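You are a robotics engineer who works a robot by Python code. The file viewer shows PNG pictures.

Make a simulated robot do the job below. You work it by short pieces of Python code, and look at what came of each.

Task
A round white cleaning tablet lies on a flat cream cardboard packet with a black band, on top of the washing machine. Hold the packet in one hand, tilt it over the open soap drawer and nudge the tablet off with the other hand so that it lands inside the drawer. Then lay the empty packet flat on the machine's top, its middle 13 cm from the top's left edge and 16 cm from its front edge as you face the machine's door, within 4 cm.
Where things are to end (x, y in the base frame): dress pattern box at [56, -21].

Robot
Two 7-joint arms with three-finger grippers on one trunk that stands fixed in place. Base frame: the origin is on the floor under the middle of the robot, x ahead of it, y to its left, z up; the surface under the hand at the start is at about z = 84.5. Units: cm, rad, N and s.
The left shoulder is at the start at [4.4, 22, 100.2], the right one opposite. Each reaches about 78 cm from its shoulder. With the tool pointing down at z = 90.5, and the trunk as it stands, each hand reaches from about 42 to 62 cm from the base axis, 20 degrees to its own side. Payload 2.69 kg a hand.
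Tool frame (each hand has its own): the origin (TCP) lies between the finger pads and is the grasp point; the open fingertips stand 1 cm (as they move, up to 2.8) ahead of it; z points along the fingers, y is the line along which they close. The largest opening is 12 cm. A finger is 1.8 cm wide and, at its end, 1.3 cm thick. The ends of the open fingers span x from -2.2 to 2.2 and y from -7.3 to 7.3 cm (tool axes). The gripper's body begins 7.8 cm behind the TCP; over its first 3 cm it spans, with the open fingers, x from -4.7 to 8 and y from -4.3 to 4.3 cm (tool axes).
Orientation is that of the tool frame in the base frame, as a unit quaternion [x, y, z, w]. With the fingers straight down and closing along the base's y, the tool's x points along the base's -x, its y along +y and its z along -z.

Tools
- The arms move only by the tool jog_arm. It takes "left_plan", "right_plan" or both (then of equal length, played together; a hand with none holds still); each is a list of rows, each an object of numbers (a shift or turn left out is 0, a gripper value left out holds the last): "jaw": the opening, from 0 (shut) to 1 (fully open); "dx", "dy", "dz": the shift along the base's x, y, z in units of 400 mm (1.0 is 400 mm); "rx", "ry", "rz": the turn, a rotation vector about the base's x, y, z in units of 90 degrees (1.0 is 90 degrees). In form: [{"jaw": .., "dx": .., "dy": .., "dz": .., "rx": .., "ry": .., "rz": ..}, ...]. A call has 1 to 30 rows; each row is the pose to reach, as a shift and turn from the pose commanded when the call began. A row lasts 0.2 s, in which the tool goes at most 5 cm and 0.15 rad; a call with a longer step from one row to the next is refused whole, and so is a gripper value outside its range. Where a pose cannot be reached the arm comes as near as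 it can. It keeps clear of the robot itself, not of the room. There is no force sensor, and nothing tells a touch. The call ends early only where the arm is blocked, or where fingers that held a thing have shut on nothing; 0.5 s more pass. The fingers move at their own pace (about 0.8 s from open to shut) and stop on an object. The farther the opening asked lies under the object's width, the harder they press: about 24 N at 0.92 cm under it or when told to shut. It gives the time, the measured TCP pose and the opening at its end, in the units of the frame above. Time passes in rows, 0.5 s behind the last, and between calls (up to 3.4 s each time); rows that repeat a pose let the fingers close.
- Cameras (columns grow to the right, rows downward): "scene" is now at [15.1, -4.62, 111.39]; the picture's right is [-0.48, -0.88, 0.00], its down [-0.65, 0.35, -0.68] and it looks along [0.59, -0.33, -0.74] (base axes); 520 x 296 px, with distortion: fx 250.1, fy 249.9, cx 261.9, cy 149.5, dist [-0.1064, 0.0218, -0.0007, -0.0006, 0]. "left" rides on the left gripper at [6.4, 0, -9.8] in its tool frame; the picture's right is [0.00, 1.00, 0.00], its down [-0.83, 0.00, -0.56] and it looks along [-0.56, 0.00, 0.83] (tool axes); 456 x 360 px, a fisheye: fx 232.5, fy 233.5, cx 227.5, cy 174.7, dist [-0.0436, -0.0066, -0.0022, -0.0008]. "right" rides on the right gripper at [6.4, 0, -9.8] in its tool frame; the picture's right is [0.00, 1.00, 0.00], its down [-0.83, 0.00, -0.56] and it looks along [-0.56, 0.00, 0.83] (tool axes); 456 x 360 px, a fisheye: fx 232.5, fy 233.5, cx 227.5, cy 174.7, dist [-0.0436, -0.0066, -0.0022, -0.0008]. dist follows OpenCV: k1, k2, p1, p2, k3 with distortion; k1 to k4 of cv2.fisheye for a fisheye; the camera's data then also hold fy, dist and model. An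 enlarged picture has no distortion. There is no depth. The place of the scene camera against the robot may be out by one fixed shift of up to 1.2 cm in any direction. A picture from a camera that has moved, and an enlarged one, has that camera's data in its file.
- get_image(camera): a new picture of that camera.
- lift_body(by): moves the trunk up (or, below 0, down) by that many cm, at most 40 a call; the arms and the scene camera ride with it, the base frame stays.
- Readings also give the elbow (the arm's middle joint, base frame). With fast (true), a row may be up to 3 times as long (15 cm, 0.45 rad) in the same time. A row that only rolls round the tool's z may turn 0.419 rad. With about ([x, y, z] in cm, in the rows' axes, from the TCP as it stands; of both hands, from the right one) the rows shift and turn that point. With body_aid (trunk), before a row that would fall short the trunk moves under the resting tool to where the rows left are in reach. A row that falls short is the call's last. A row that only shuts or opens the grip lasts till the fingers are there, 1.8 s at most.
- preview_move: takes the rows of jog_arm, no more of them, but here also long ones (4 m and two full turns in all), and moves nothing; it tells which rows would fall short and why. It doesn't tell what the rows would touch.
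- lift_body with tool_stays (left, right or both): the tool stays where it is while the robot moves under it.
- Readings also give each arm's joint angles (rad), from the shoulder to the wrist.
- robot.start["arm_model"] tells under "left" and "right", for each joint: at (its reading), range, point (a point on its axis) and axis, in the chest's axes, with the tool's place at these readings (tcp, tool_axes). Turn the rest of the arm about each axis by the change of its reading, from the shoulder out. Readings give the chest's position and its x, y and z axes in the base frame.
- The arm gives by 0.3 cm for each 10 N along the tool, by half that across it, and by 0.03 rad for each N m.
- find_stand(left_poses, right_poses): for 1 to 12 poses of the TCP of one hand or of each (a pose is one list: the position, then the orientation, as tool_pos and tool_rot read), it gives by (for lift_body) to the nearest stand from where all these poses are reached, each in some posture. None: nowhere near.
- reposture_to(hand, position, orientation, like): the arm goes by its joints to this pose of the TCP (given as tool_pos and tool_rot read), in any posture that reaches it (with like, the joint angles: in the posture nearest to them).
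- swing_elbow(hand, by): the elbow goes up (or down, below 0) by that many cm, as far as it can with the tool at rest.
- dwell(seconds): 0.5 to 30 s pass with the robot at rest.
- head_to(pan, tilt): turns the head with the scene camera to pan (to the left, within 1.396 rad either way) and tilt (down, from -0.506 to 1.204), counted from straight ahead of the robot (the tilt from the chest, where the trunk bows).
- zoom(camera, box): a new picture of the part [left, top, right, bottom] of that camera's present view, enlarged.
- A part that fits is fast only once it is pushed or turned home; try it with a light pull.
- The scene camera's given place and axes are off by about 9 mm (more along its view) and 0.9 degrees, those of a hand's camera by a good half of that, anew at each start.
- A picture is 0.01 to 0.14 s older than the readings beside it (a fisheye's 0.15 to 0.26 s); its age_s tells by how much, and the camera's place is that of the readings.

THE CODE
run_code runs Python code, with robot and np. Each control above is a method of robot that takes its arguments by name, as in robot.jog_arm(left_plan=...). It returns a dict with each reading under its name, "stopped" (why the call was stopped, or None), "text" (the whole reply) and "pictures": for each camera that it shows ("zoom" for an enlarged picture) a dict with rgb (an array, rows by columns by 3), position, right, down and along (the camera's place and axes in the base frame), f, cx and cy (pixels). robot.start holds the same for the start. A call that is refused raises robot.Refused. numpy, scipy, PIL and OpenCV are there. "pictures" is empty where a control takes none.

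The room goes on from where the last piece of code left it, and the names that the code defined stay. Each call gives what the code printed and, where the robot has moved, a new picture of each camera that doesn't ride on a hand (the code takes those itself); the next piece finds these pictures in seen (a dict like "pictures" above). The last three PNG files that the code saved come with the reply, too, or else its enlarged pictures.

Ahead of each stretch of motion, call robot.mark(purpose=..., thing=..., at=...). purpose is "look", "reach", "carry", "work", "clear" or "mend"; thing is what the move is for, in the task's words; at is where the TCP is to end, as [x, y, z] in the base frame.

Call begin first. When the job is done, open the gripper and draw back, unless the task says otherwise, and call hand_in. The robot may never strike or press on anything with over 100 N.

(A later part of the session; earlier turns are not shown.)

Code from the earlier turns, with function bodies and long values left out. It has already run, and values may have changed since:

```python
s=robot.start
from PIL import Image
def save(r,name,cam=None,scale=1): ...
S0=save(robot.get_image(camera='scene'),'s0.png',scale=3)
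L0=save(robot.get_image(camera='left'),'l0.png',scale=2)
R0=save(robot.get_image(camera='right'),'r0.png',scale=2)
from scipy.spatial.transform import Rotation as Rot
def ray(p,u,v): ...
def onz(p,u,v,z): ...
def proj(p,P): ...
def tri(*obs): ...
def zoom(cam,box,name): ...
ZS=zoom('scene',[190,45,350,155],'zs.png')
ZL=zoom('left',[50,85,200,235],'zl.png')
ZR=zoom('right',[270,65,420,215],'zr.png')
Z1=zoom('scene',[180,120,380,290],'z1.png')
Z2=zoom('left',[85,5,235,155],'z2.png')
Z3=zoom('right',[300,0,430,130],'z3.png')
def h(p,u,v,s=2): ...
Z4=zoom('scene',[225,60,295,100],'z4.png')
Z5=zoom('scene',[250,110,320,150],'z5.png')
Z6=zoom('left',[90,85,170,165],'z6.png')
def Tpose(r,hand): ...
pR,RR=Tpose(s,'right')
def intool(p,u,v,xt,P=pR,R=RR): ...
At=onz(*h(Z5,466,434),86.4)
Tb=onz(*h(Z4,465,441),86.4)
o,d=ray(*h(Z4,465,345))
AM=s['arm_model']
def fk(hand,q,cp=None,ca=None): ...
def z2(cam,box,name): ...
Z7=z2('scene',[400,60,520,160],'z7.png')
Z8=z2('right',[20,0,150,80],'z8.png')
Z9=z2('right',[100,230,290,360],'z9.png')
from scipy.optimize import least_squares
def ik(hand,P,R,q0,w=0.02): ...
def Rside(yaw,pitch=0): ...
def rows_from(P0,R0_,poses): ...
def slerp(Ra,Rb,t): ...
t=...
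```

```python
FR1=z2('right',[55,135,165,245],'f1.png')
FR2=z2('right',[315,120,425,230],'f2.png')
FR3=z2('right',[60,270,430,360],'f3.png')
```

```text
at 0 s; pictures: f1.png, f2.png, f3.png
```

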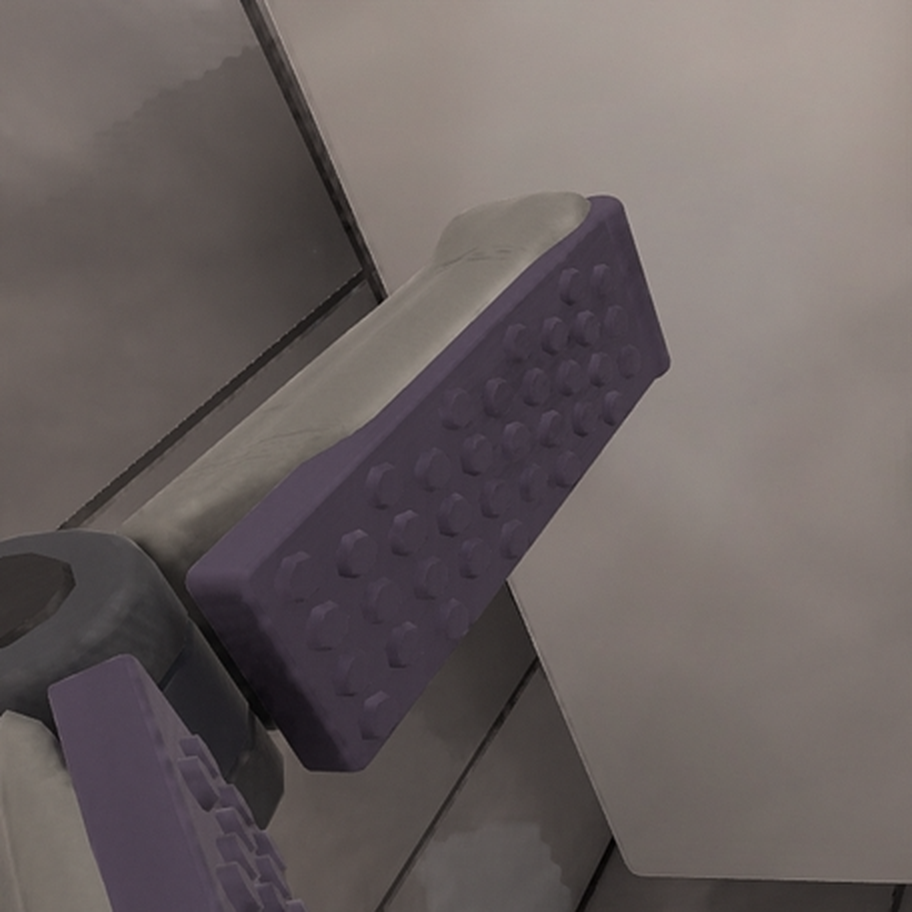

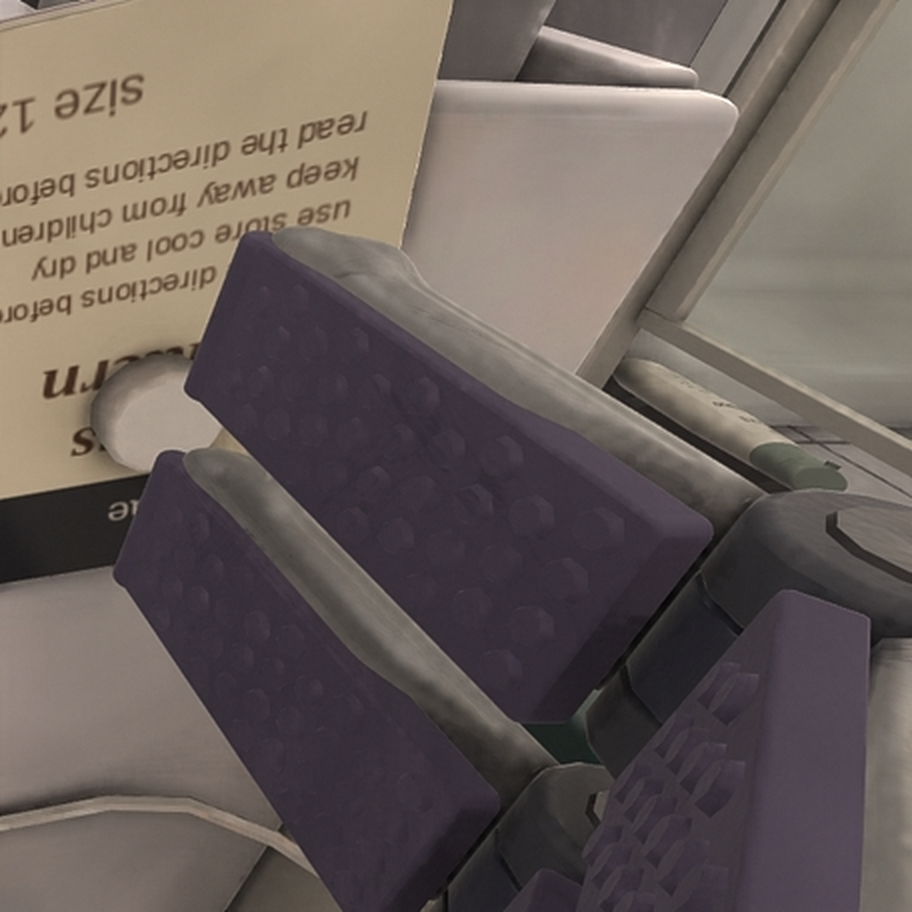

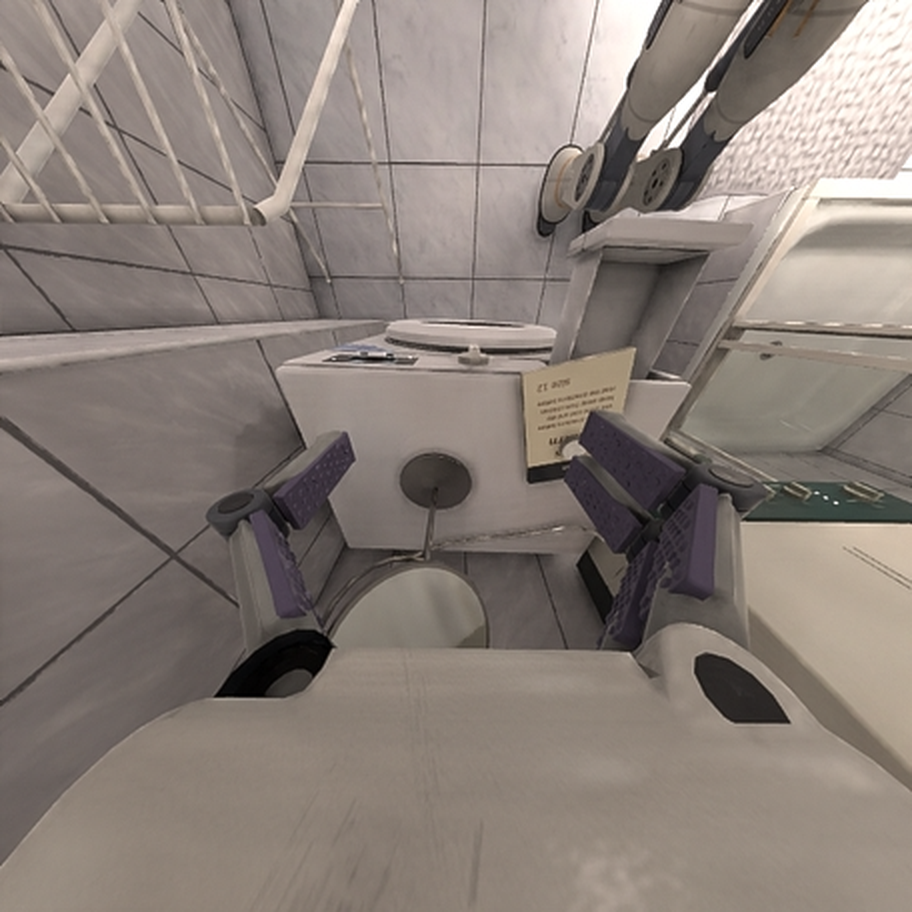

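```python
FL1=z2('left',[55,135,165,245],'g1.png')
FL2=z2('left',[305,120,415,230],'g2.png')
```

```text
at 0 s; pictures: g1.png, g2.png
```

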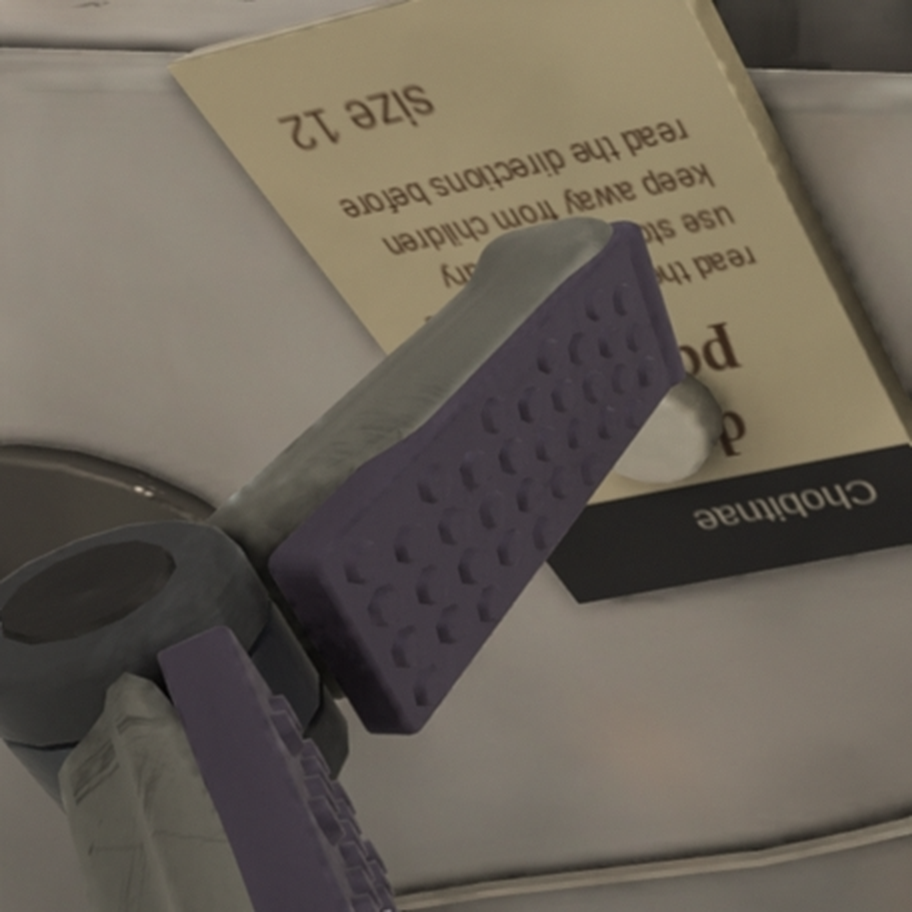

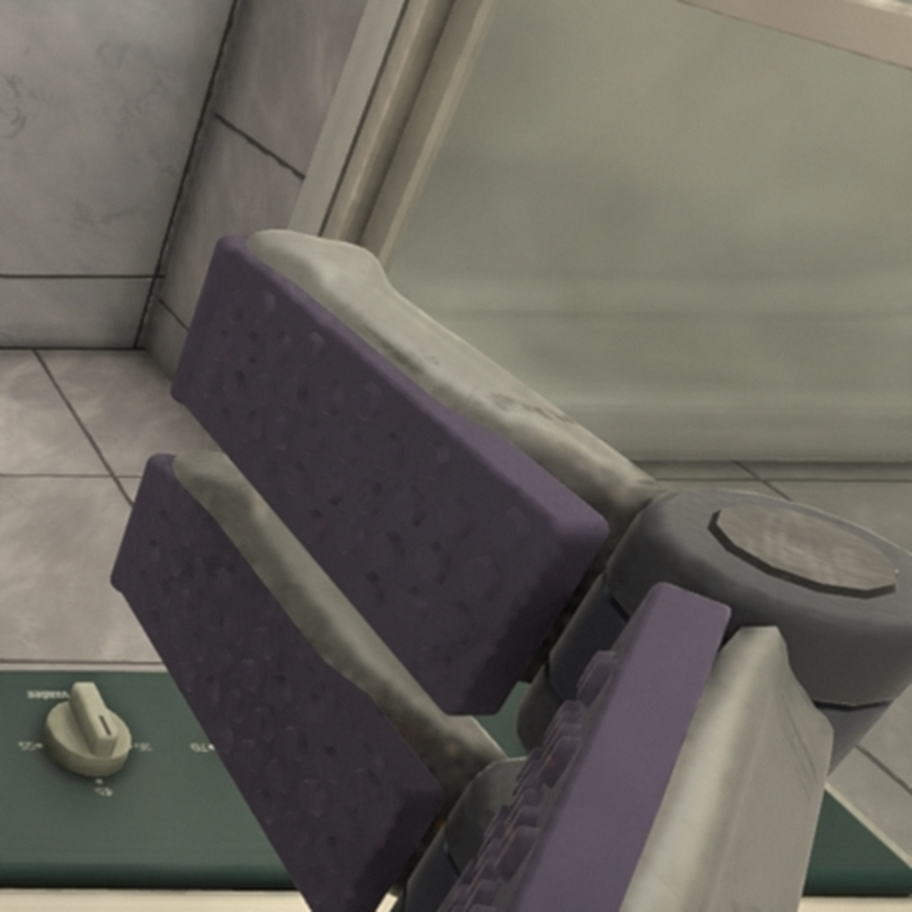

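```python
pL,RL=Tpose(s,'left')
CAM={}
def tag(cam,*ps):
    for p in ps: p['cam']=cam
tag('scene',S0,ZS,Z1,Z4,Z5,Z7); tag('left',L0,ZL,Z2,Z6,FL1,FL2); tag('right',R0,ZR,Z3,Z8,Z9,FR1,FR2,FR3)
CI={'scene':0,'left':1,'right':2}
def camray(p,u,v):
    o,d=ray(p,u,v); M=np.stack([p['right'],p['down'],p['along']],1); return o,M,np.linalg.solve(M,d)
OBS={ # name: list of (p,u,v)
'A':[h(Z5,466,434),h(Z6,485,335),(ZR,253,137)],
'B':[(ZS,438,149),h(FL1,170,66),(ZR,48,181)],
'C':[(ZS,228,41),h(FL1,580,603),(ZR,60,381)],
'D':[(ZS,82,107),(ZL,399,347)],
'dr':[h(Z1,724,257),h(Z2,320,381),h(Z3,230,546)],
'rod1':[h(Z7,822,258),h(Z8,597,543)],
'rod3':[h(Z7,962,180),h(Z8,370,541)],
'mb':[h(S0,962,115,3),h(R0,409,425)],
'bo':[h(S0,457,141,3),h(L0,412,514)],
'FL':[h(Z2,783,813),h(Z3,420,848)],
'pfr':[h(Z2,226,305),h(Z3,254,481)],
'pfl':[h(Z2,697,319),h(Z3,561,494)],
}
OBS['dr']=OBS['dr'][1:]
FO=[ # (obs, toolpos, toolrot, x sign spec, side, which z, halfwidth)
]
def addf(p,P,R,w,lst):
    for u,v,xc,sg,side,zk in lst: FO.append((h(p,u,v),P,R,xc,sg,side,zk,w))
addf(FR1,pR,RR,11.96,[(622,199,0,1,-1,0),(671,368,0,-1,-1,0),(365,770,0,-1,-1,1),(245,578,0,1,-1,1)])
addf(FR2,pR,RR,11.96,[(245,234,1,1,1,0),(184,390,1,-1,1,0),(162,451,-1,1,1,0),(113,578,-1,-1,1,0),(520,723,1,-1,1,1),(660,533,1,1,1,1)])
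addf(FL1,pL,RL,12.0,[(639,224,0,1,-1,0),(685,376,0,-1,-1,0),(418,734,0,-1,-1,1),(315,563,0,1,-1,1)])
addf(FL2,pL,RL,12.0,[(221,238,1,1,1,0),(171,396,1,-1,1,0),(151,455,-1,1,1,0),(110,584,-1,-1,1,0),(450,716,1,-1,1,1),(558,527,1,1,1,1)])
def tipz(w): # fingertip ahead of the TCP at opening w
    L=6.4; f=lambda w:np.sqrt(L*L-(w/2-1.5)**2); return 1.0+f(w)-f(12)
def ba(extra=None,verbose=True):
    names=list(OBS); pre={n:[(CI[o[0]['cam']],)+camray(*o) for o in OBS[n]] for n in names}
    fpre=[(CI[o[0][0]['cam']],)+camray(*o[0])+o[1:] for o in FO]
    X0=np.array([tri(*OBS[n])[0] for n in names])
    def res1(c,o,M,d,X):
        v=Rot.from_rotvec(c[3:]).as_matrix().T@(M.T@(X-o)-c[:3]); v/=np.linalg.norm(v); return np.cross(v,d)
    def f(x):
        c=x[:18].reshape(3,6); g=x[18:23]; X=x[23:].reshape(-1,3); r=[]
        r+=[c[0,:3]/0.7,c[0,3:]/0.01,c[1:,:3].ravel()/0.35,c[1:,3:].ravel()/0.006,(g-[0.85,1.3,-4.2,0,0])/[.08,.08,.4,.12,.1]]
        for i,n in enumerate(names):
            for ci,o,M,d in pre[n]: r.append(res1(c[ci],o,M,d,X[i])/(0.0015 if n in 'ABCD' or n.startswith('t_') else 0.005))
        for ci,o,M,d,P,R,xc,sg,side,zk,w in fpre:
            Xt=np.array([xc*g[1]+sg*g[0],side*(w/2+g[4]),tipz(w)+g[3] if zk==0 else tipz(w)-1+g[2]])
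            r.append(res1(c[ci],o,M,d,P+R@Xt)/(0.004 if zk==0 else 0.008))
        D=dict(zip(names,X)); zz=np.array([D[k][2] for k in 'ABCD']); r.append((zz-zz.mean())/0.05)
        r.append((D['A']+D['C']-D['B']-D['D'])/0.08)
        return np.concatenate(r)
    o=least_squares(f,np.r_[np.zeros(18),0.85,1.3,-4.2,0,0,X0.ravel()],loss='soft_l1')
    c=o.x[:18].reshape(3,6); D=dict(zip(names,o.x[23:].reshape(-1,3)))
    if verbose:
        print('cost',o.cost); print(c[:,:3]);print(np.degrees(c[:,3:])); print(o.x[18:23])
        for n in names: print(n,D[n])
    return c,D
CC,PT=ba()
def cal(p):
    c=CC[CI[p['cam']]]; M=np.stack([p['right'],p['down'],p['along']],1); q=dict(p)
    q['position']=p['position']+M@c[:3]; M2=M@Rot.from_rotvec(c[3:]).as_matrix(); q['right'],q['down'],q['along']=M2.T; return q
zt=PT['A'][2]-1.1
print('size',np.linalg.norm(PT['A']-PT['B']),np.linalg.norm(PT['A']-PT['D']))
print('edge L',[onz(*h(cal(Z6),u,v),zt-0.4) for u,v in((620,537),(910,546))],onz(*h(cal(FL1),0,48),zt-.4))
print('edge R',[onz(*h(cal(FR2),u,v),zt-0.4) for u,v in((440,81),(700,88))],onz(cal(ZR),0,183,zt-.4),onz(cal(ZR),44,184,zt-.4))
for z in (81,82,83): print(z,onz(*h(cal(Z6),365,350),z),onz(*h(cal(Z6),268,0),z),onz(*h(cal(Z5),612,407),z),onz(*h(cal(Z5),770,588),z),onz(cal(ZR),133,157,z),onz(cal(ZR),181,0,z))
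```

```text
cost 18.2485696030316
[[-0.52  0.47  0.52]
 [ 0.19 -0.05 -0.09]
 [-0.41 -0.11  1.07]]
[[-0.12  0.42  0.77]
 [ 0.57 -0.27 -0.45]
 [ 0.12 -0.09 -0.53]]
[ 0.9   1.31 -3.86 -0.09  0.09]
A [ 35.94 -18.91  85.4 ]
B [ 39.2  -32.47  85.39]
C [ 58.57 -27.68  85.38]
D [ 55.31 -14.2   85.4 ]
dr [ 25.64 -23.72  79.45]
rod1 [ 25.05 -63.59  83.29]
rod3 [ 25.07 -73.54  83.22]
mb [ 59.9  -45.17  85.96]
bo [58.9  -7.86 92.83]
FL [40.62 -7.35 83.25]
pfr [ 23.81 -24.69  81.97]
pfl [24.13 -9.47 81.87]
size 13.94868829143346 19.934501460534086
edge L [array([ 39.89, -18.14,  83.9 ]), array([ 40.05, -12.94,  83.9 ])] [ 39.37 -38.26  83.9 ]
edge R [array([ 40.13, -16.64,  83.9 ]), array([40.22, -9.06, 83.9 ])] [ 39.64 -35.78  83.9 ] [ 39.67 -32.35  83.9 ]
81 [ 37.39 -23.34  81.  ] [ 31.56 -23.21  81.  ] [ 39.04 -23.19  81.  ] [ 35.83 -23.1   81.  ] [ 38.11 -24.63  81.  ] [ 28.27 -24.42  81.  ]
82 [ 37.11 -22.78  82.  ] [ 31.45 -22.66  82.  ] [ 38.24 -22.54  82.  ] [ 35.14 -22.47  82.  ] [ 37.94 -25.11  82.  ] [ 28.39 -24.91  82.  ]
83 [ 36.83 -22.23  83.  ] [ 31.34 -22.11  83.  ] [ 37.44 -21.9   83.  ] [ 34.45 -21.83  83.  ] [ 37.78 -25.6   83.  ] [ 28.52 -25.4   83.  ]
at 0 s; pictures: none, as the robot has not moved
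```

```python
CMD={'left':[pL.copy(),RL.copy()],'right':[pR.copy(),RR.copy()]}
LAST=s
def ease(n,a=0.25):
    t=(np.arange(n*50)+.5)/(n*50); v=np.minimum(1,np.minimum(t,1-t)/a); v=np.sin(v*np.pi/2); c=np.cumsum(v); return (c/c[-1])[49::50]
def steps(hand,poses):
    P,R=CMD[hand]; m=[0,0]
    for ps in poses:
        m[0]=max(m[0],np.linalg.norm(ps[0]-P)); m[1]=max(m[1],Rot.from_matrix(ps[1]@R.T).magnitude()); P,R=ps[0],ps[1]
    return m
def go(left=None,right=None,preview=False,**kw):
    global LAST
    a={}
    for hd,ps in(('left',left),('right',right)):
        if ps is not None: a[hd+'_plan']=rows_from(*CMD[hd],ps); print(hd,'rows',len(ps),'max step',np.round(steps(hd,ps),3))
    if preview: t=robot.preview_move(**a)['text']; print(t); return t
    r=robot.jog_arm(**a,**kw); LAST=r
    for hd,ps in(('left',left),('right',right)):
        if ps is not None:
            CMD[hd]=[np.array(ps[-1][0],float),ps[-1][1].copy()]
            P,R=Tpose(r,hd); print(hd,'err',P-CMD[hd][0],np.degrees(Rot.from_matrix(R@CMD[hd][1].T).as_rotvec()))
    print(r['stopped']); print(r['text']); return r
def handpts(P,R,w):
    tz=tipz(w); pts=[]
    for x in(-2.2,2.2):
        for sy in(-1,1):
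            xx=x if sy>0 else x*0.45
            pts+=[(xx,sy*w/2,tz),(xx,sy*(w/2+1.3),tz),(xx,sy*(w/2+2.6),tz-5.5)]
    for z in(-7.8,-12,-17,-22,-26):
        for x in(-4.7,4.7):
            for y in(-4.5,4.5): pts.append((x,y,z))
    for z in(-7.8,-13):
        for y in(-2.3,2.3): pts.append((8.7,y,z))
    return P+np.array(pts)@R.T
def boxd(pts,lo,hi):
    d=np.maximum(np.array(lo)-pts,pts-np.array(hi)); return np.where((d>0).any(1),np.linalg.norm(np.maximum(d,0),axis=1),d.max(1)).min()
BOX={'machine':([39.5,-68,0],[86,-7.3,84.5]),'panel':([23.7,-24.8,70],[26,-9.3,82.2]),'drawer':([26,-24.3,70],[40,-10,80.1]),'rack':([-30,-110,0],[26,-60,86]),'boiler':([58.3,-8,82],[90,40,170]),'mirror':([52,-55,84],[67,-35,122]),'knob':([35.8,-41.5,73],[40,-35,80.5])}
def clear(poses,w0):
    out={}
    for k,b in BOX.items(): out[k]=round(float(min(boxd(handpts(ps[0],ps[1],12*ps[2] if len(ps)>2 and ps[2] is not None else w0),*b) for ps in poses)),1)
    return out
Rg=Rside(60); Ppre=np.array([33.6,-27.2,85.6])-2.8*Rg[:,2]
poses=[]
for t in ease(16):
    ctrl=np.array([31,-35,96.]); P=(1-t)**2*pR+2*t*(1-t)*ctrl+t*t*Ppre
    poses.append((P,slerp(RR,Rg,t),1+(0.3-1)*min(1,t*1.4)))
print(clear(poses,12))
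t=go(right=poses,preview=True)
if 'every row' in t:
    robot.mark(purpose='reach',thing='cardboard packet',at=[37.2,-23.9,84.9])
    r1=go(right=poses)
    R1=save(robot.get_image(camera='right'),'r1.png',scale=2); L1=save(robot.get_image(camera='left'),'l1.png',scale=2); S1=save(robot.get_image(camera='scene'),'s1.png',scale=2)
```

```text
{'machine': 4.9, 'panel': 7.0, 'drawer': 3.4, 'rack': 4.4, 'boiler': 30.0, 'mirror': 9.0, 'knob': 3.5}
right rows 16 max step [2.   0.12]
every row is in reach
right rows 16 max step [2.   0.12]
right err [ 0.   -0.08 -0.07] [ 0.02  0.08 -0.08]
None
time_s: 3.8
left_tool_pos: [34.23, -4.11, 106.08]
left_tool_rot: [0.0, 1.0, 0.0, 0.001]
left_width: 12.01
left_joint angles: [2.957, -0.007, 1.218, 1.274, -0.541, -1.628, 1.121]
left_elbow: [21.12, 19.12, 124.08]
right_tool_pos: [32.2, -29.7, 85.53]
right_tool_rot: [0.184, 0.683, 0.683, 0.183]
right_width: 3.58
right_joint angles: [2.628, 0.688, -0.686, 2.014, 1.187, -1.78, -1.585]
right_elbow: [22.68, -41.95, 111.62]
right joints allow a turn about the tool's z of: [4.538, -1.571]
trunk travel left (down, up): [-37.0, 6.8]
chest position: [2.59, 0.0, 101.15]
chest axes: [[0.9223, 0.0, -0.3864], [0.0, 1.0, -0.0001], [0.3864, 0.0001, 0.9223]]
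head pan, tilt: [-0.501, 0.826]
at 4 s; pictures: scene, r1.png, l1.png, s1.png
```

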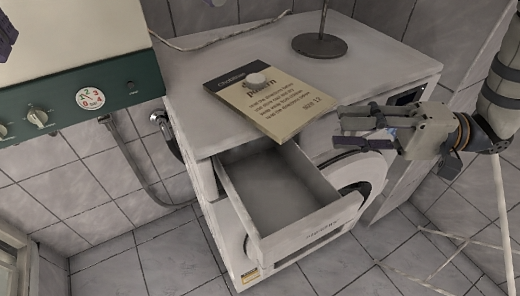

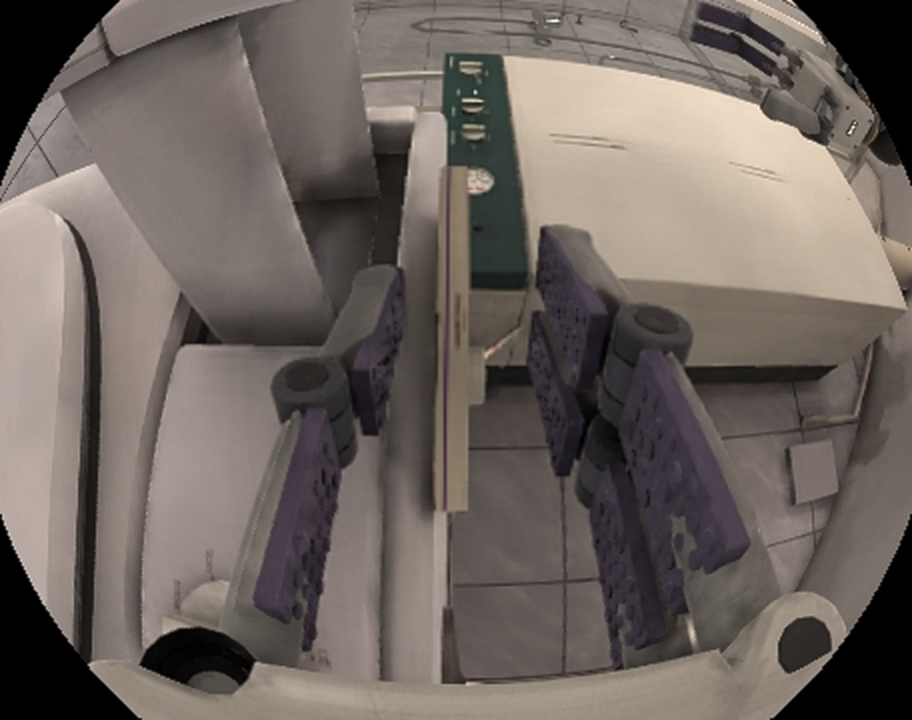

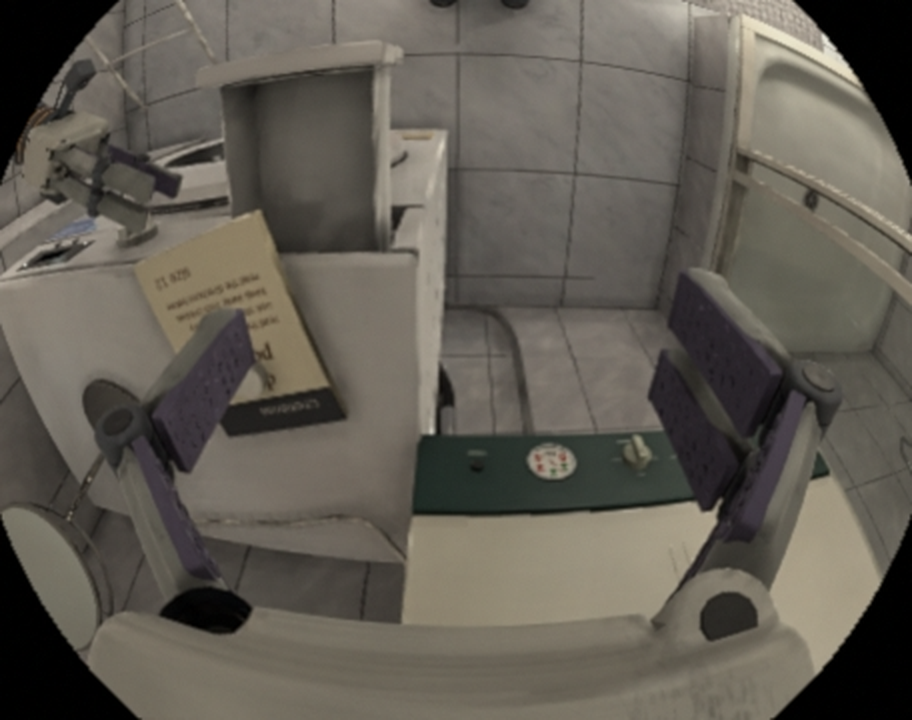

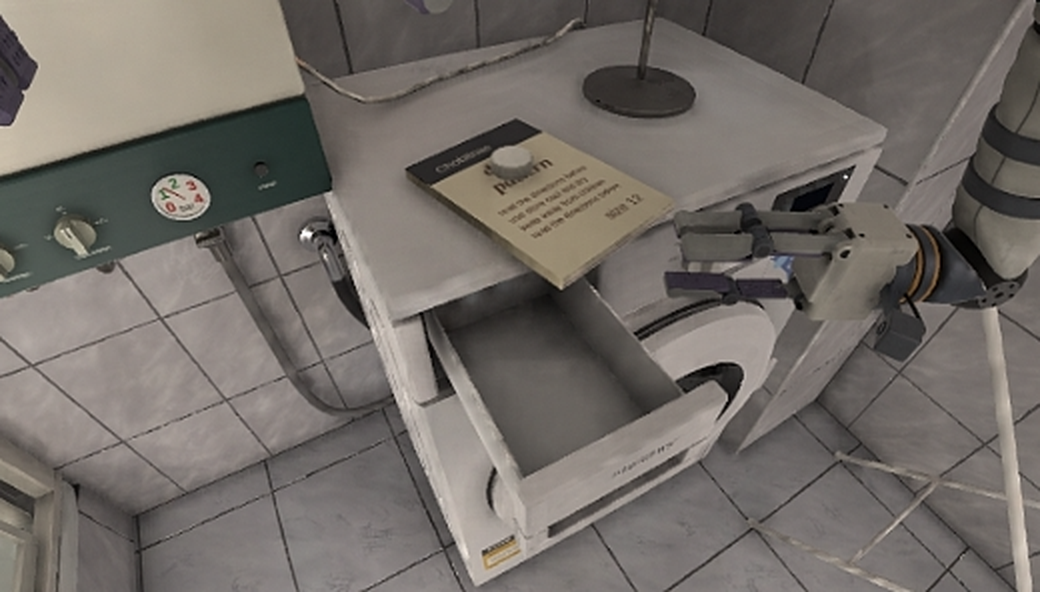

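```python
Y1=z2('right',[170,70,300,200],'y1.png')
Y2=z2('right',[180,190,270,280],'y2.png')
Y3=z2('scene',[270,85,470,190],'y3.png')
tag('right',Y1,Y2,R1);tag('scene',Y3,S1);tag('left',L1)
for n,p in(('A',Y1),('B',Y2)): print(n,proj(cal(p),[PT[n],PT[n]-[0,0,1.1]])*2+.5)
```

```text
A [[424.9  128.74]
 [340.15 127.78]]
B [[502.61 616.63]
 [355.6  614.93]]
at 4 s; pictures: y1.png, y2.png, y3.png
```

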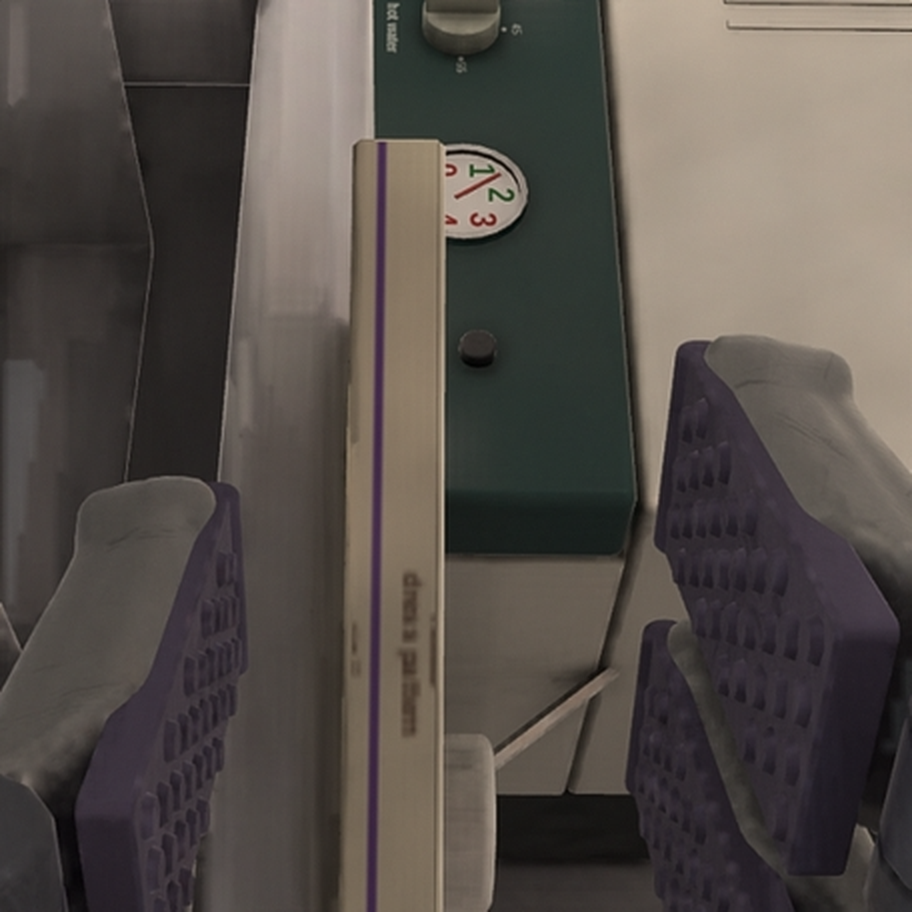

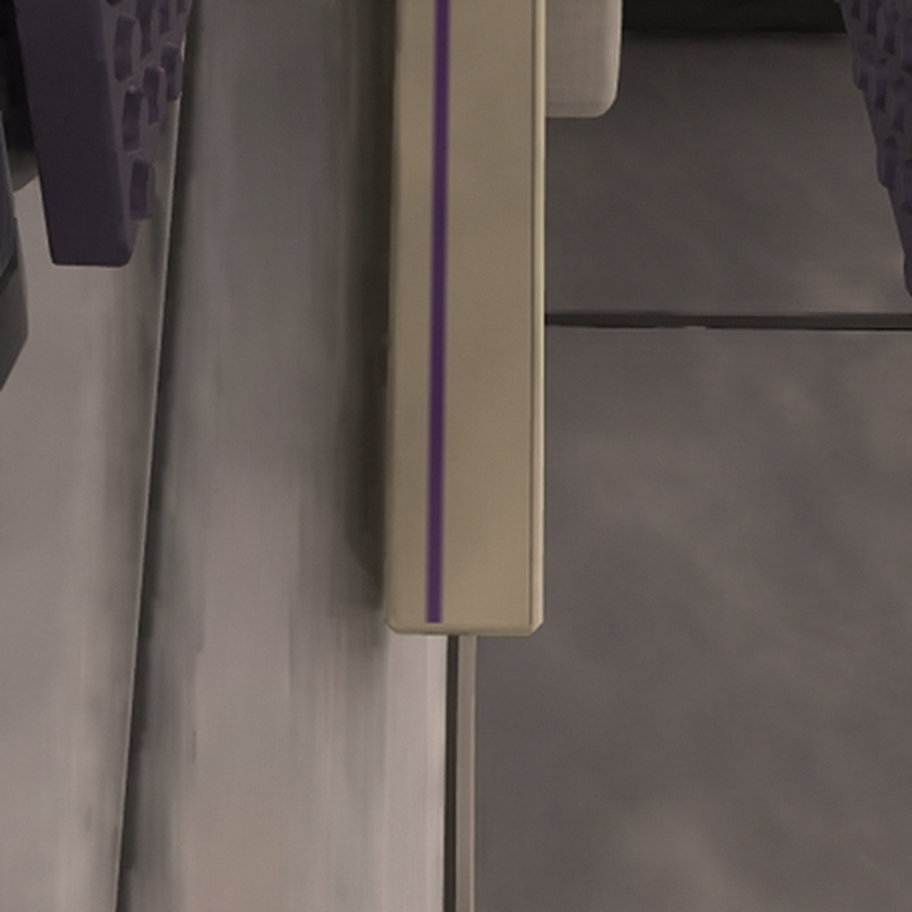

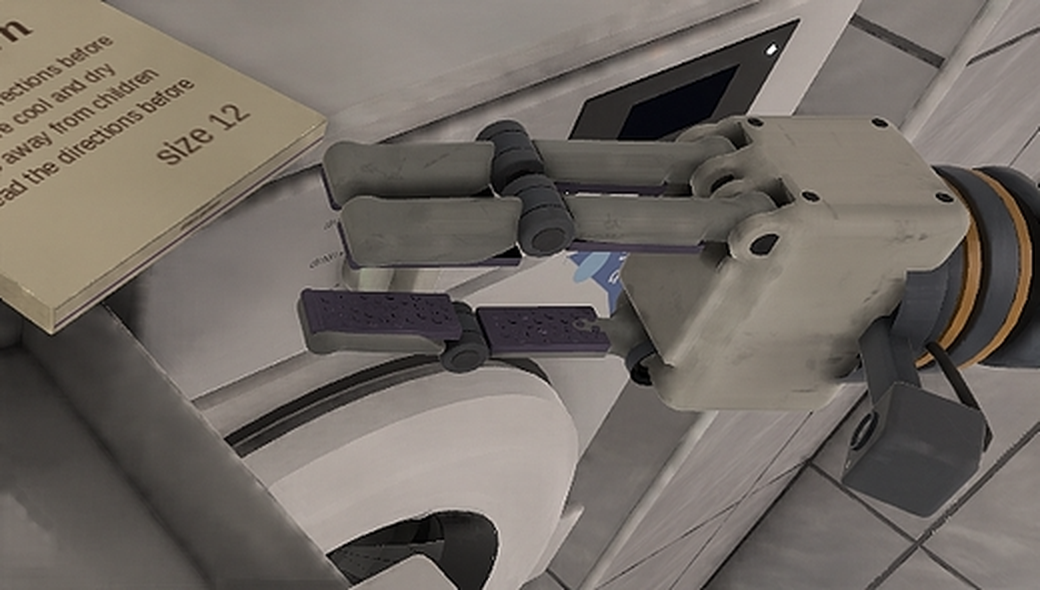

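```python
OBS['A'].append(h(Y1,445,141)); OBS['B'].append(h(Y2,543,628))
P1,R1m=Tpose(r1,'right')
addf(Y1,P1,R1m,3.58,[(238,486,0,1,-1,0),(247,668,0,-1,-1,0),(677,344,1,1,1,0),(657,546,1,-1,1,0),(642,623,-1,1,1,0),(627,785,-1,-1,1,0)])
FO.append((h(Y3,303,291),P1,R1m,0,-1,-1,0,3.58)); FO.append((h(Y3,310,331),P1,R1m,0,1,-1,0,3.58))
CC,PT=ba()
def below(p,u,v,X):
    o,d=ray(*h(cal(p),u,v)); t=np.linalg.norm((X-o)[:2])/np.linalg.norm(d[:2]); return o+t*d
print(below(Y1,445,141,PT['A']),below(Y1,353,141,PT['A']),below(Y2,543,628,PT['B']),below(Y2,386,628,PT['B']))
zt=84.5
print('edge L',[onz(*h(cal(Z6),u,v),zt-0.8) for u,v in((620,537),(910,546))],onz(*h(cal(FL1),0,48),zt-.8))
print('edge R',[onz(*h(cal(FR2),u,v),zt-0.8) for u,v in((440,81),(700,88))],onz(cal(ZR),0,183,zt-.8),onz(cal(ZR),44,184,zt-.8))
def onx(p,u,v,x,ax=0):
    o,d=ray(p,u,v); return o+d*(x-o[ax])/d[ax]
print('lid lower edge',onx(*h(cal(Y1),250,85),40),onx(*h(cal(Y1),219,478),40))
print('drawer right wall top',onx(*h(cal(R1),238,18),-24,1),onx(*h(cal(R1),330,315),-24,1))
print('drawer left wall top',onx(*h(cal(Y1),125,85),-10.7,1),onx(*h(cal(Y1),152,245),-10.7,1))
print('tablet',onz(*h(cal(Z4),461,270),87.1),onz(*h(cal(Z4),308,275),86.9),onz(*h(cal(Z4),614,270),86.9), below(Y1,494,830,np.array([50,-22.5,0])))
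```

```text
cost 23.105544967395616
[[-0.38  0.18  0.53]
 [ 0.31 -0.03 -0.06]
 [-0.41 -0.09  1.06]]
[[-0.18  0.47  0.75]
 [ 0.51 -0.77 -0.52]
 [ 0.14 -0.13 -0.47]]
[ 0.9   1.3  -3.9  -0.16  0.05]
A [ 35.97 -19.09  85.65]
B [ 39.16 -32.57  85.66]
C [ 58.41 -27.81  85.65]
D [ 55.22 -14.39  85.65]
dr [ 25.67 -23.82  79.69]
rod1 [ 25.09 -63.34  83.67]
rod3 [ 25.1  -73.17  83.62]
mb [ 59.67 -45.17  86.23]
bo [58.66 -8.03 93.1 ]
FL [40.63 -7.52 83.41]
pfr [ 23.85 -24.78  82.17]
pfl [24.21 -9.58 82.01]
[ 35.98 -19.1   85.65] [ 35.99 -19.11  84.46] [ 39.16 -32.57  85.66] [ 39.16 -32.58  84.49]
edge L [array([ 40.03, -18.45,  83.7 ]), array([ 40.19, -13.19,  83.7 ])] [ 39.49 -38.94  83.7 ]
edge R [array([ 40.22, -16.49,  83.7 ]), array([40.32, -8.86, 83.7 ])] [ 39.7  -35.76  83.7 ] [ 39.73 -32.3   83.7 ]
lid lower edge [ 40.   -13.22  82.44] [ 40.   -21.51  82.44]
drawer right wall top [ 26.01 -24.    79.91] [ 40.24 -24.    79.44]
drawer left wall top [ 42.1 -10.7  79.7] [ 46.22 -10.7   79.6 ]
tablet [ 49.88 -22.6   87.1 ] [ 51.   -21.07  86.9 ] [ 49.23 -24.39  86.9 ] [ 50.13 -22.81  87.08]
at 4 s; pictures: none, as the robot has not moved
```

```python
A0=PT['A'].copy(); eu=(PT['D']+PT['C']-PT['A']-PT['B']); eu[2]=0; eu/=np.linalg.norm(eu)
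phi0=np.degrees(np.arctan2(eu[1],eu[0])); print(phi0)
def Rz(a): return Rot.from_euler('z',a,degrees=True).as_matrix()
def Rx(a): return Rot.from_euler('x',a,degrees=True).as_matrix()
def Ry(a): return Rot.from_euler('y',a,degrees=True).as_matrix()
# packet frame: origin A (top), x along long edge, y to the left (packet lies at y<0), z up
RP0=Rz(phi0); TAB=RP0.T@(np.array([50.05,-22.7,A0[2]])-A0); print(TAB)
Pg=np.array([37.35,-23.72,85.15])
gP=RP0.T@(Pg-A0); gR=RP0.T@Rg
def packet_pose(phi,tilt,E):
    R=Rz(phi)@Rx(-tilt); return np.array(E)-R@[TAB[0],0,0],R
def right_for(A,R): return A+R@gP,R@gR
Rdown=np.diag([-1.,1,-1])
for phi in (30,40,50):
    dh=Rz(phi)@[0,1,0]; E=np.array([33.3,-17.2,87.6])-2.3*dh
    A,R=packet_pose(phi,15,E); P,Rr=right_for(A,R)
    q,e=ik('right',P,Rr,np.array(r1['right_joint angles'])); print(phi,'R',P,q,round(e,4),fk('right',q)[2][[3,5]].ravel())
    for lean in (10,20):
        Rl=R@Rx(-lean)@Rdown; tip=A+R@[TAB[0],TAB[1]-4.2,0.8]; Pl=tip-2.7*Rl[:,2]
        q=np.array(r1['left_joint angles']); ps=[(pL+(Pl-pL)*t,slerp(RL,Rl,t)) for t in np.linspace(0,1,11)[1:]]
        for a,b in ps: q,e=ik('left',a,b,q)
        print('  L',lean,Pl,q,round(e,4),fk('left',q)[2][[3,5]].ravel())
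        go(left=ps,preview=True)
```

```text
13.800020913986911
[12.81 -6.87  0.  ]
30 R [ 25.95 -29.63  88.37] [ 2.79  0.53 -0.91  2.06  0.88 -1.78 -1.78] 0.0001 [ 21.99 -38.58 116.66  20.43 -50.57  92.48]
  L 10 [ 39.12 -27.28  93.68] [ 2.39 -0.4   1.57  1.02 -1.33 -1.19  1.98] 0.0851 [ 27.9    8.11 110.62  34.2  -18.04 113.32]
left rows 10 max step [2.67 0.07]
left hand would fall short: row 9, 10 (row 9: the arm would meet the robot's body; short by 1.3 cm and 0.035 rad; no clear posture reaches the last pose from here; it does with the tool turned by [-0.227, -0.122, 0.0] rad about the base axes; with body_aid the robot looks for a place from which the rows are in reach)
  L 20 [ 38.92 -26.93  93.45] [ 2.79 -0.4   1.08  1.25 -0.72 -0.64  1.9 ] 0.0003 [ 23.02   8.41 118.17  32.59 -15.97 111.5 ]
left rows 10 max step [2.65 0.08]
every row is in reach
40 R [ 28.22 -30.72  88.37] [ 2.73  0.53 -0.79  1.85  0.83 -1.85 -1.67] 0.0001 [ 23.32 -38.31 115.4   26.41 -52.3   92.48]
  L 10 [ 40.78 -26.12  93.68] [ 2.38 -0.4   1.57  1.   -1.39 -1.23  2.15] 0.0747 [ 27.92   8.11 110.58  34.56 -17.94 113.37]
left rows 10 max step [2.61 0.08]
left hand would fall short: row 9, 10 (row 9: the arm would meet the robot's body; short by 0.9 cm and 0.035 rad; no clear posture reaches the last pose from here; it does with the tool turned by [-0.192, -0.175, 0.0] rad about the base axes; with body_aid the robot looks for a place from which the rows are in reach)
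  L 20 [ 40.52 -25.81  93.45] [ 2.78 -0.4   1.1   1.25 -0.89 -0.69  2.17] 0.0005 [ 23.09   8.4  118.1   32.39 -16.11 111.5 ]
left rows 10 max step [2.59 0.09]
every row is in reach
50 R [ 30.65 -31.39  88.37] [ 2.63  0.51 -0.67  1.63  0.78 -1.95 -1.59] 0.0001 [ 25.21 -37.65 113.5   32.61 -52.96  92.48]
  L 10 [ 42.22 -24.68  93.68] [ 2.39 -0.4   1.56  0.99 -1.45 -1.28  2.31] 0.0603 [ 27.92   8.11 110.58  34.88 -17.85 113.44]
left rows 10 max step [2.53 0.1 ]
left hand would fall short: row 9, 10 (row 9: the arm would meet the robot's body; short by 0.4 cm and 0.017 rad; no clear posture reaches the last pose from here; it does with the tool turned by [-0.175, -0.192, 0.0] rad about the base axes; with body_aid the robot looks for a place from which the rows are in reach)
  L 20 [ 41.91 -24.42  93.45] [ 2.77 -0.4   1.11  1.25 -1.02 -0.77  2.41] 0.0006 [ 23.22   8.38 117.94  32.22 -16.28 111.5 ]
left rows 10 max step [2.51 0.1 ]
every row is in reach
at 4 s; pictures: scene
```

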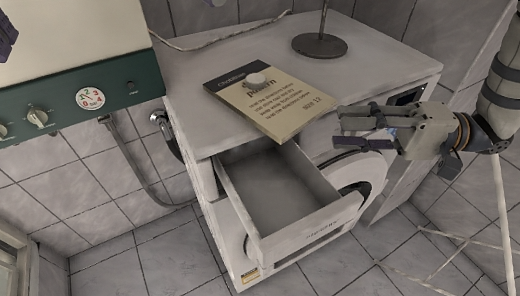

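```python
P0=CMD['right'][0]
poses=[]
for t in ease(6,0.4):
    P=P0+(Pg-P0)*t; poses.append((P,Rg,0.3-0.06*t))
print(clear(poses,3))
poses+=[(Pg,Rg,0.0)]
r2=go(right=poses)
R2=save(robot.get_image(camera='right'),'r1.png',scale=2); X2=z2('scene',[190,45,400,185],'s1.png'); X2l=z2('left',[40,60,190,210],'l1.png')
tag('right',R2);tag('scene',X2);tag('left',X2l)
```

```text
{'machine': -0.1, 'panel': 1.5, 'drawer': 1.6, 'rack': 5.9, 'boiler': 22.7, 'mirror': 14.6, 'knob': 0.4}
right rows 7 max step [1.84 0.  ]
right err [-0.1  -0.02  0.22] [ 0.22  0.19 -0.08]
None
time_s: 6.0
left_tool_pos: [34.24, -4.12, 106.07]
left_tool_rot: [0.0, 1.0, 0.0, 0.001]
left_width: 12.01
left_joint angles: [2.962, -0.007, 1.22, 1.271, -0.541, -1.632, 1.121]
left_elbow: [21.23, 19.27, 123.98]
right_tool_pos: [37.25, -23.74, 85.37]
right_tool_rot: [0.185, 0.682, 0.684, 0.182]
right_width: 1.19
right_joint angles: [2.601, 0.583, -0.463, 2.065, 1.372, -1.644, -1.56]
right_elbow: [24.75, -39.05, 112.03]
right joints allow a turn about the tool's z of: [4.538, -1.571]
trunk travel left (down, up): [-37.0, 6.8]
chest position: [2.64, -0.1, 101.06]
chest axes: [[0.9211, 0.0, -0.3893], [0.0, 1.0, 0.0], [0.3893, 0.0, 0.9211]]
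head pan, tilt: [-0.501, 0.826]
at 6 s; pictures: scene, r1.png, s1.png, l1.png
```

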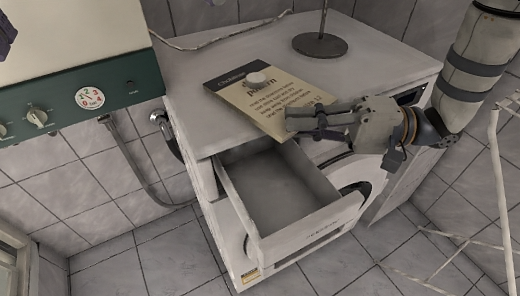

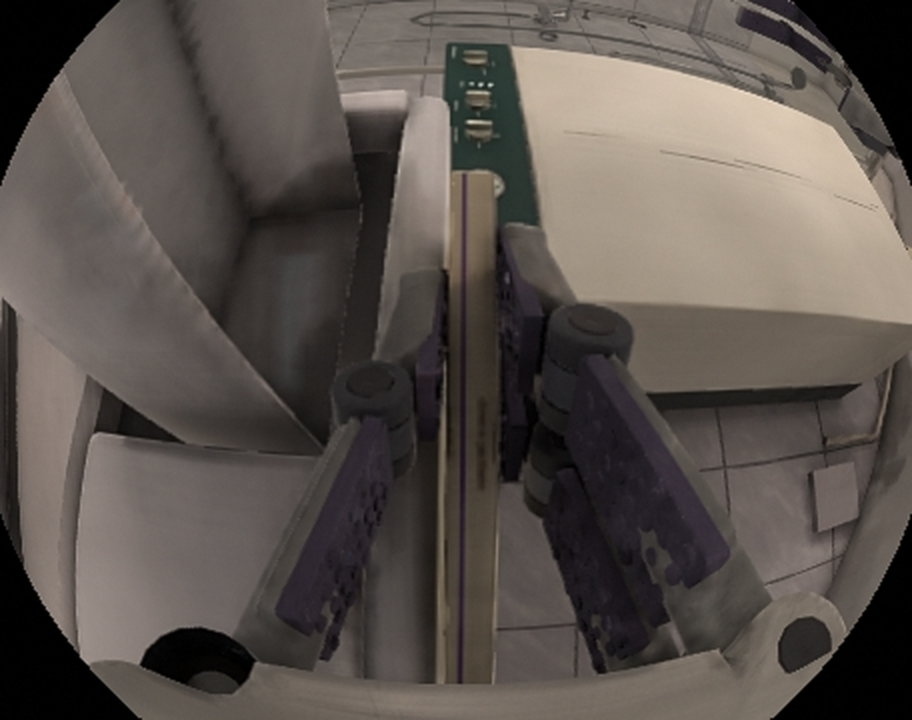

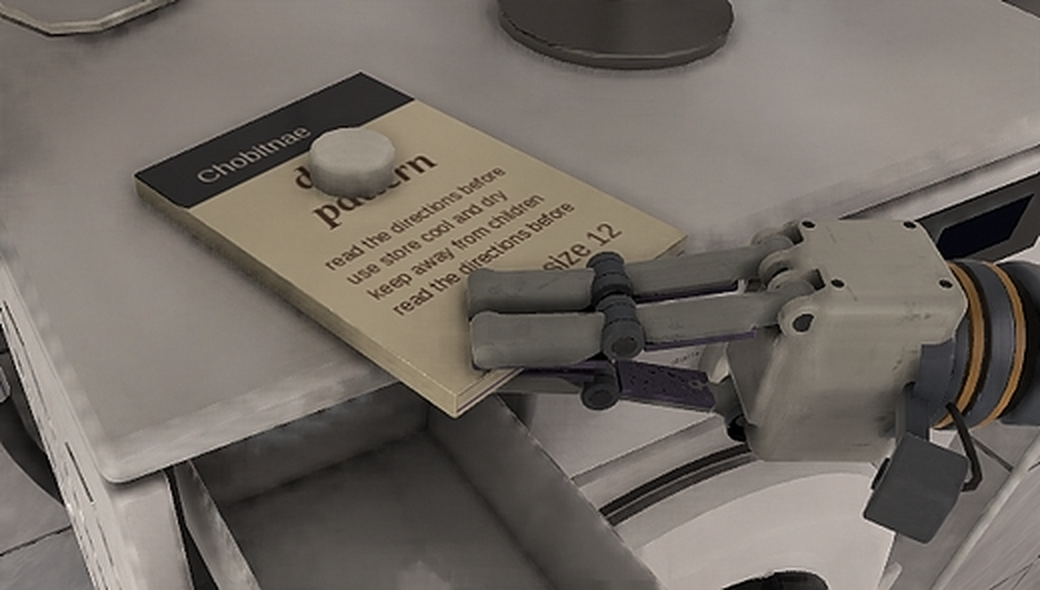

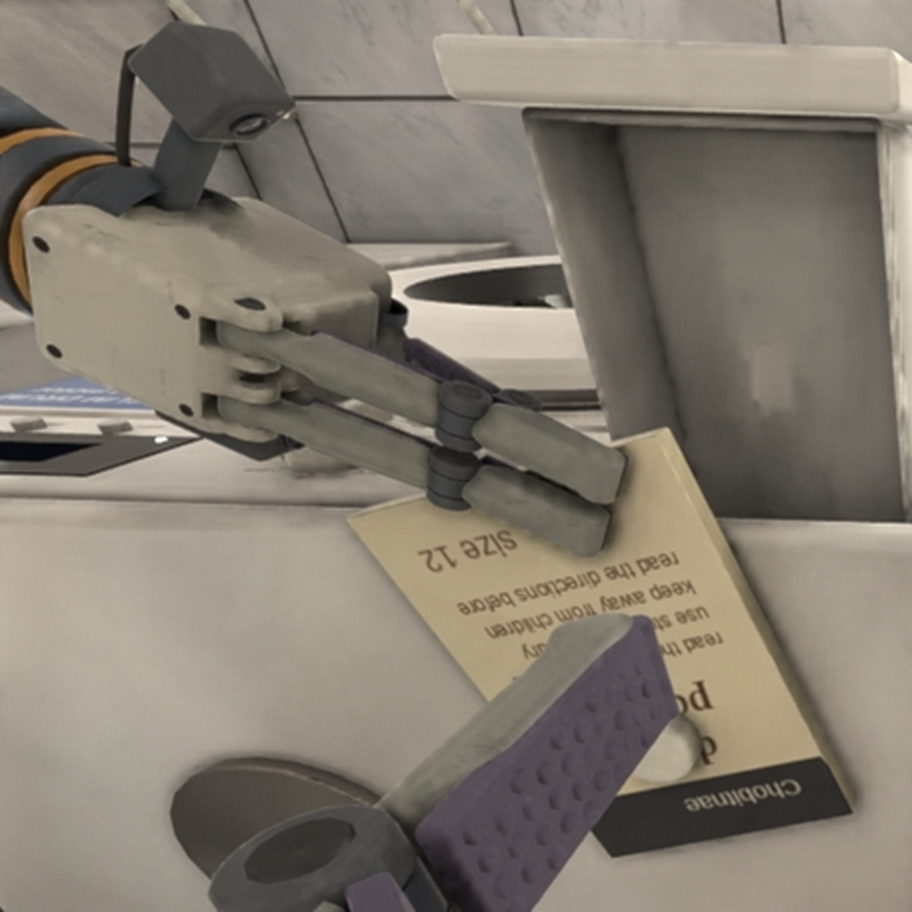

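```python
robot.mark(purpose='carry',thing='cardboard packet with the tablet',at=[28.2,-30.7,88.4])
P0=CMD['right'][0].copy()
poses=[(P0+np.array([-0.6*t*t,-0.4*t*t,3.0*t]),Rg) for t in ease(4,0.5)]
r3=go(right=poses)
R3=save(robot.get_image(camera='right'),'r1.png',scale=2); X3=z2('scene',[190,35,370,150],'s1.png'); X3l=z2('left',[45,85,185,225],'l1.png')
tag('right',R3);tag('scene',X3);tag('left',X3l)
CORN=np.array([[0,0,0],[0,-13.85,0],[19.83,-13.85,0],[19.83,0,0]])
def packet_from(r):
    P,R=Tpose(r,'right'); Rp=R@gR.T; return P-Rp@gP,Rp
A,Rp=packet_from(r3)
for p in (X3,X3l): print(proj(cal(p),A+CORN@Rp.T)*2+.5)
```

```text
right rows 4 max step [1.11 0.  ]
right err [0.08 0.07 0.06] [0.1  0.39 0.08]
None
time_s: 7.2
left_tool_pos: [34.24, -4.13, 106.06]
left_tool_rot: [0.0, 1.0, 0.0, 0.0]
left_width: 12.01
left_joint angles: [2.96, -0.007, 1.22, 1.271, -0.541, -1.632, 1.121]
left_elbow: [21.23, 19.27, 123.98]
right_tool_pos: [36.83, -24.05, 88.21]
right_tool_rot: [0.185, 0.683, 0.683, 0.18]
right_width: 1.19
right_joint angles: [2.723, 0.552, -0.543, 2.119, 1.347, -1.655, -1.508]
right_elbow: [23.5, -38.51, 115.08]
right joints allow a turn about the tool's z of: [4.538, -1.571]
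trunk travel left (down, up): [-37.0, 6.8]
chest position: [2.65, -0.11, 101.06]
chest axes: [[0.9211, 0.0, -0.3893], [0.0, 1.0, 0.0001], [0.3893, -0.0001, 0.9211]]
head pan, tilt: [-0.501, 0.826]
[[547.39 464.24]
 [840.81 265.97]
 [417.76  68.1 ]
 [128.12 191.11]]
[[572.7  291.73]
 [182.07 397.97]
 [535.68 822.3 ]
 [836.59 769.48]]
at 7 s; pictures: scene, r1.png, s1.png, l1.png
```

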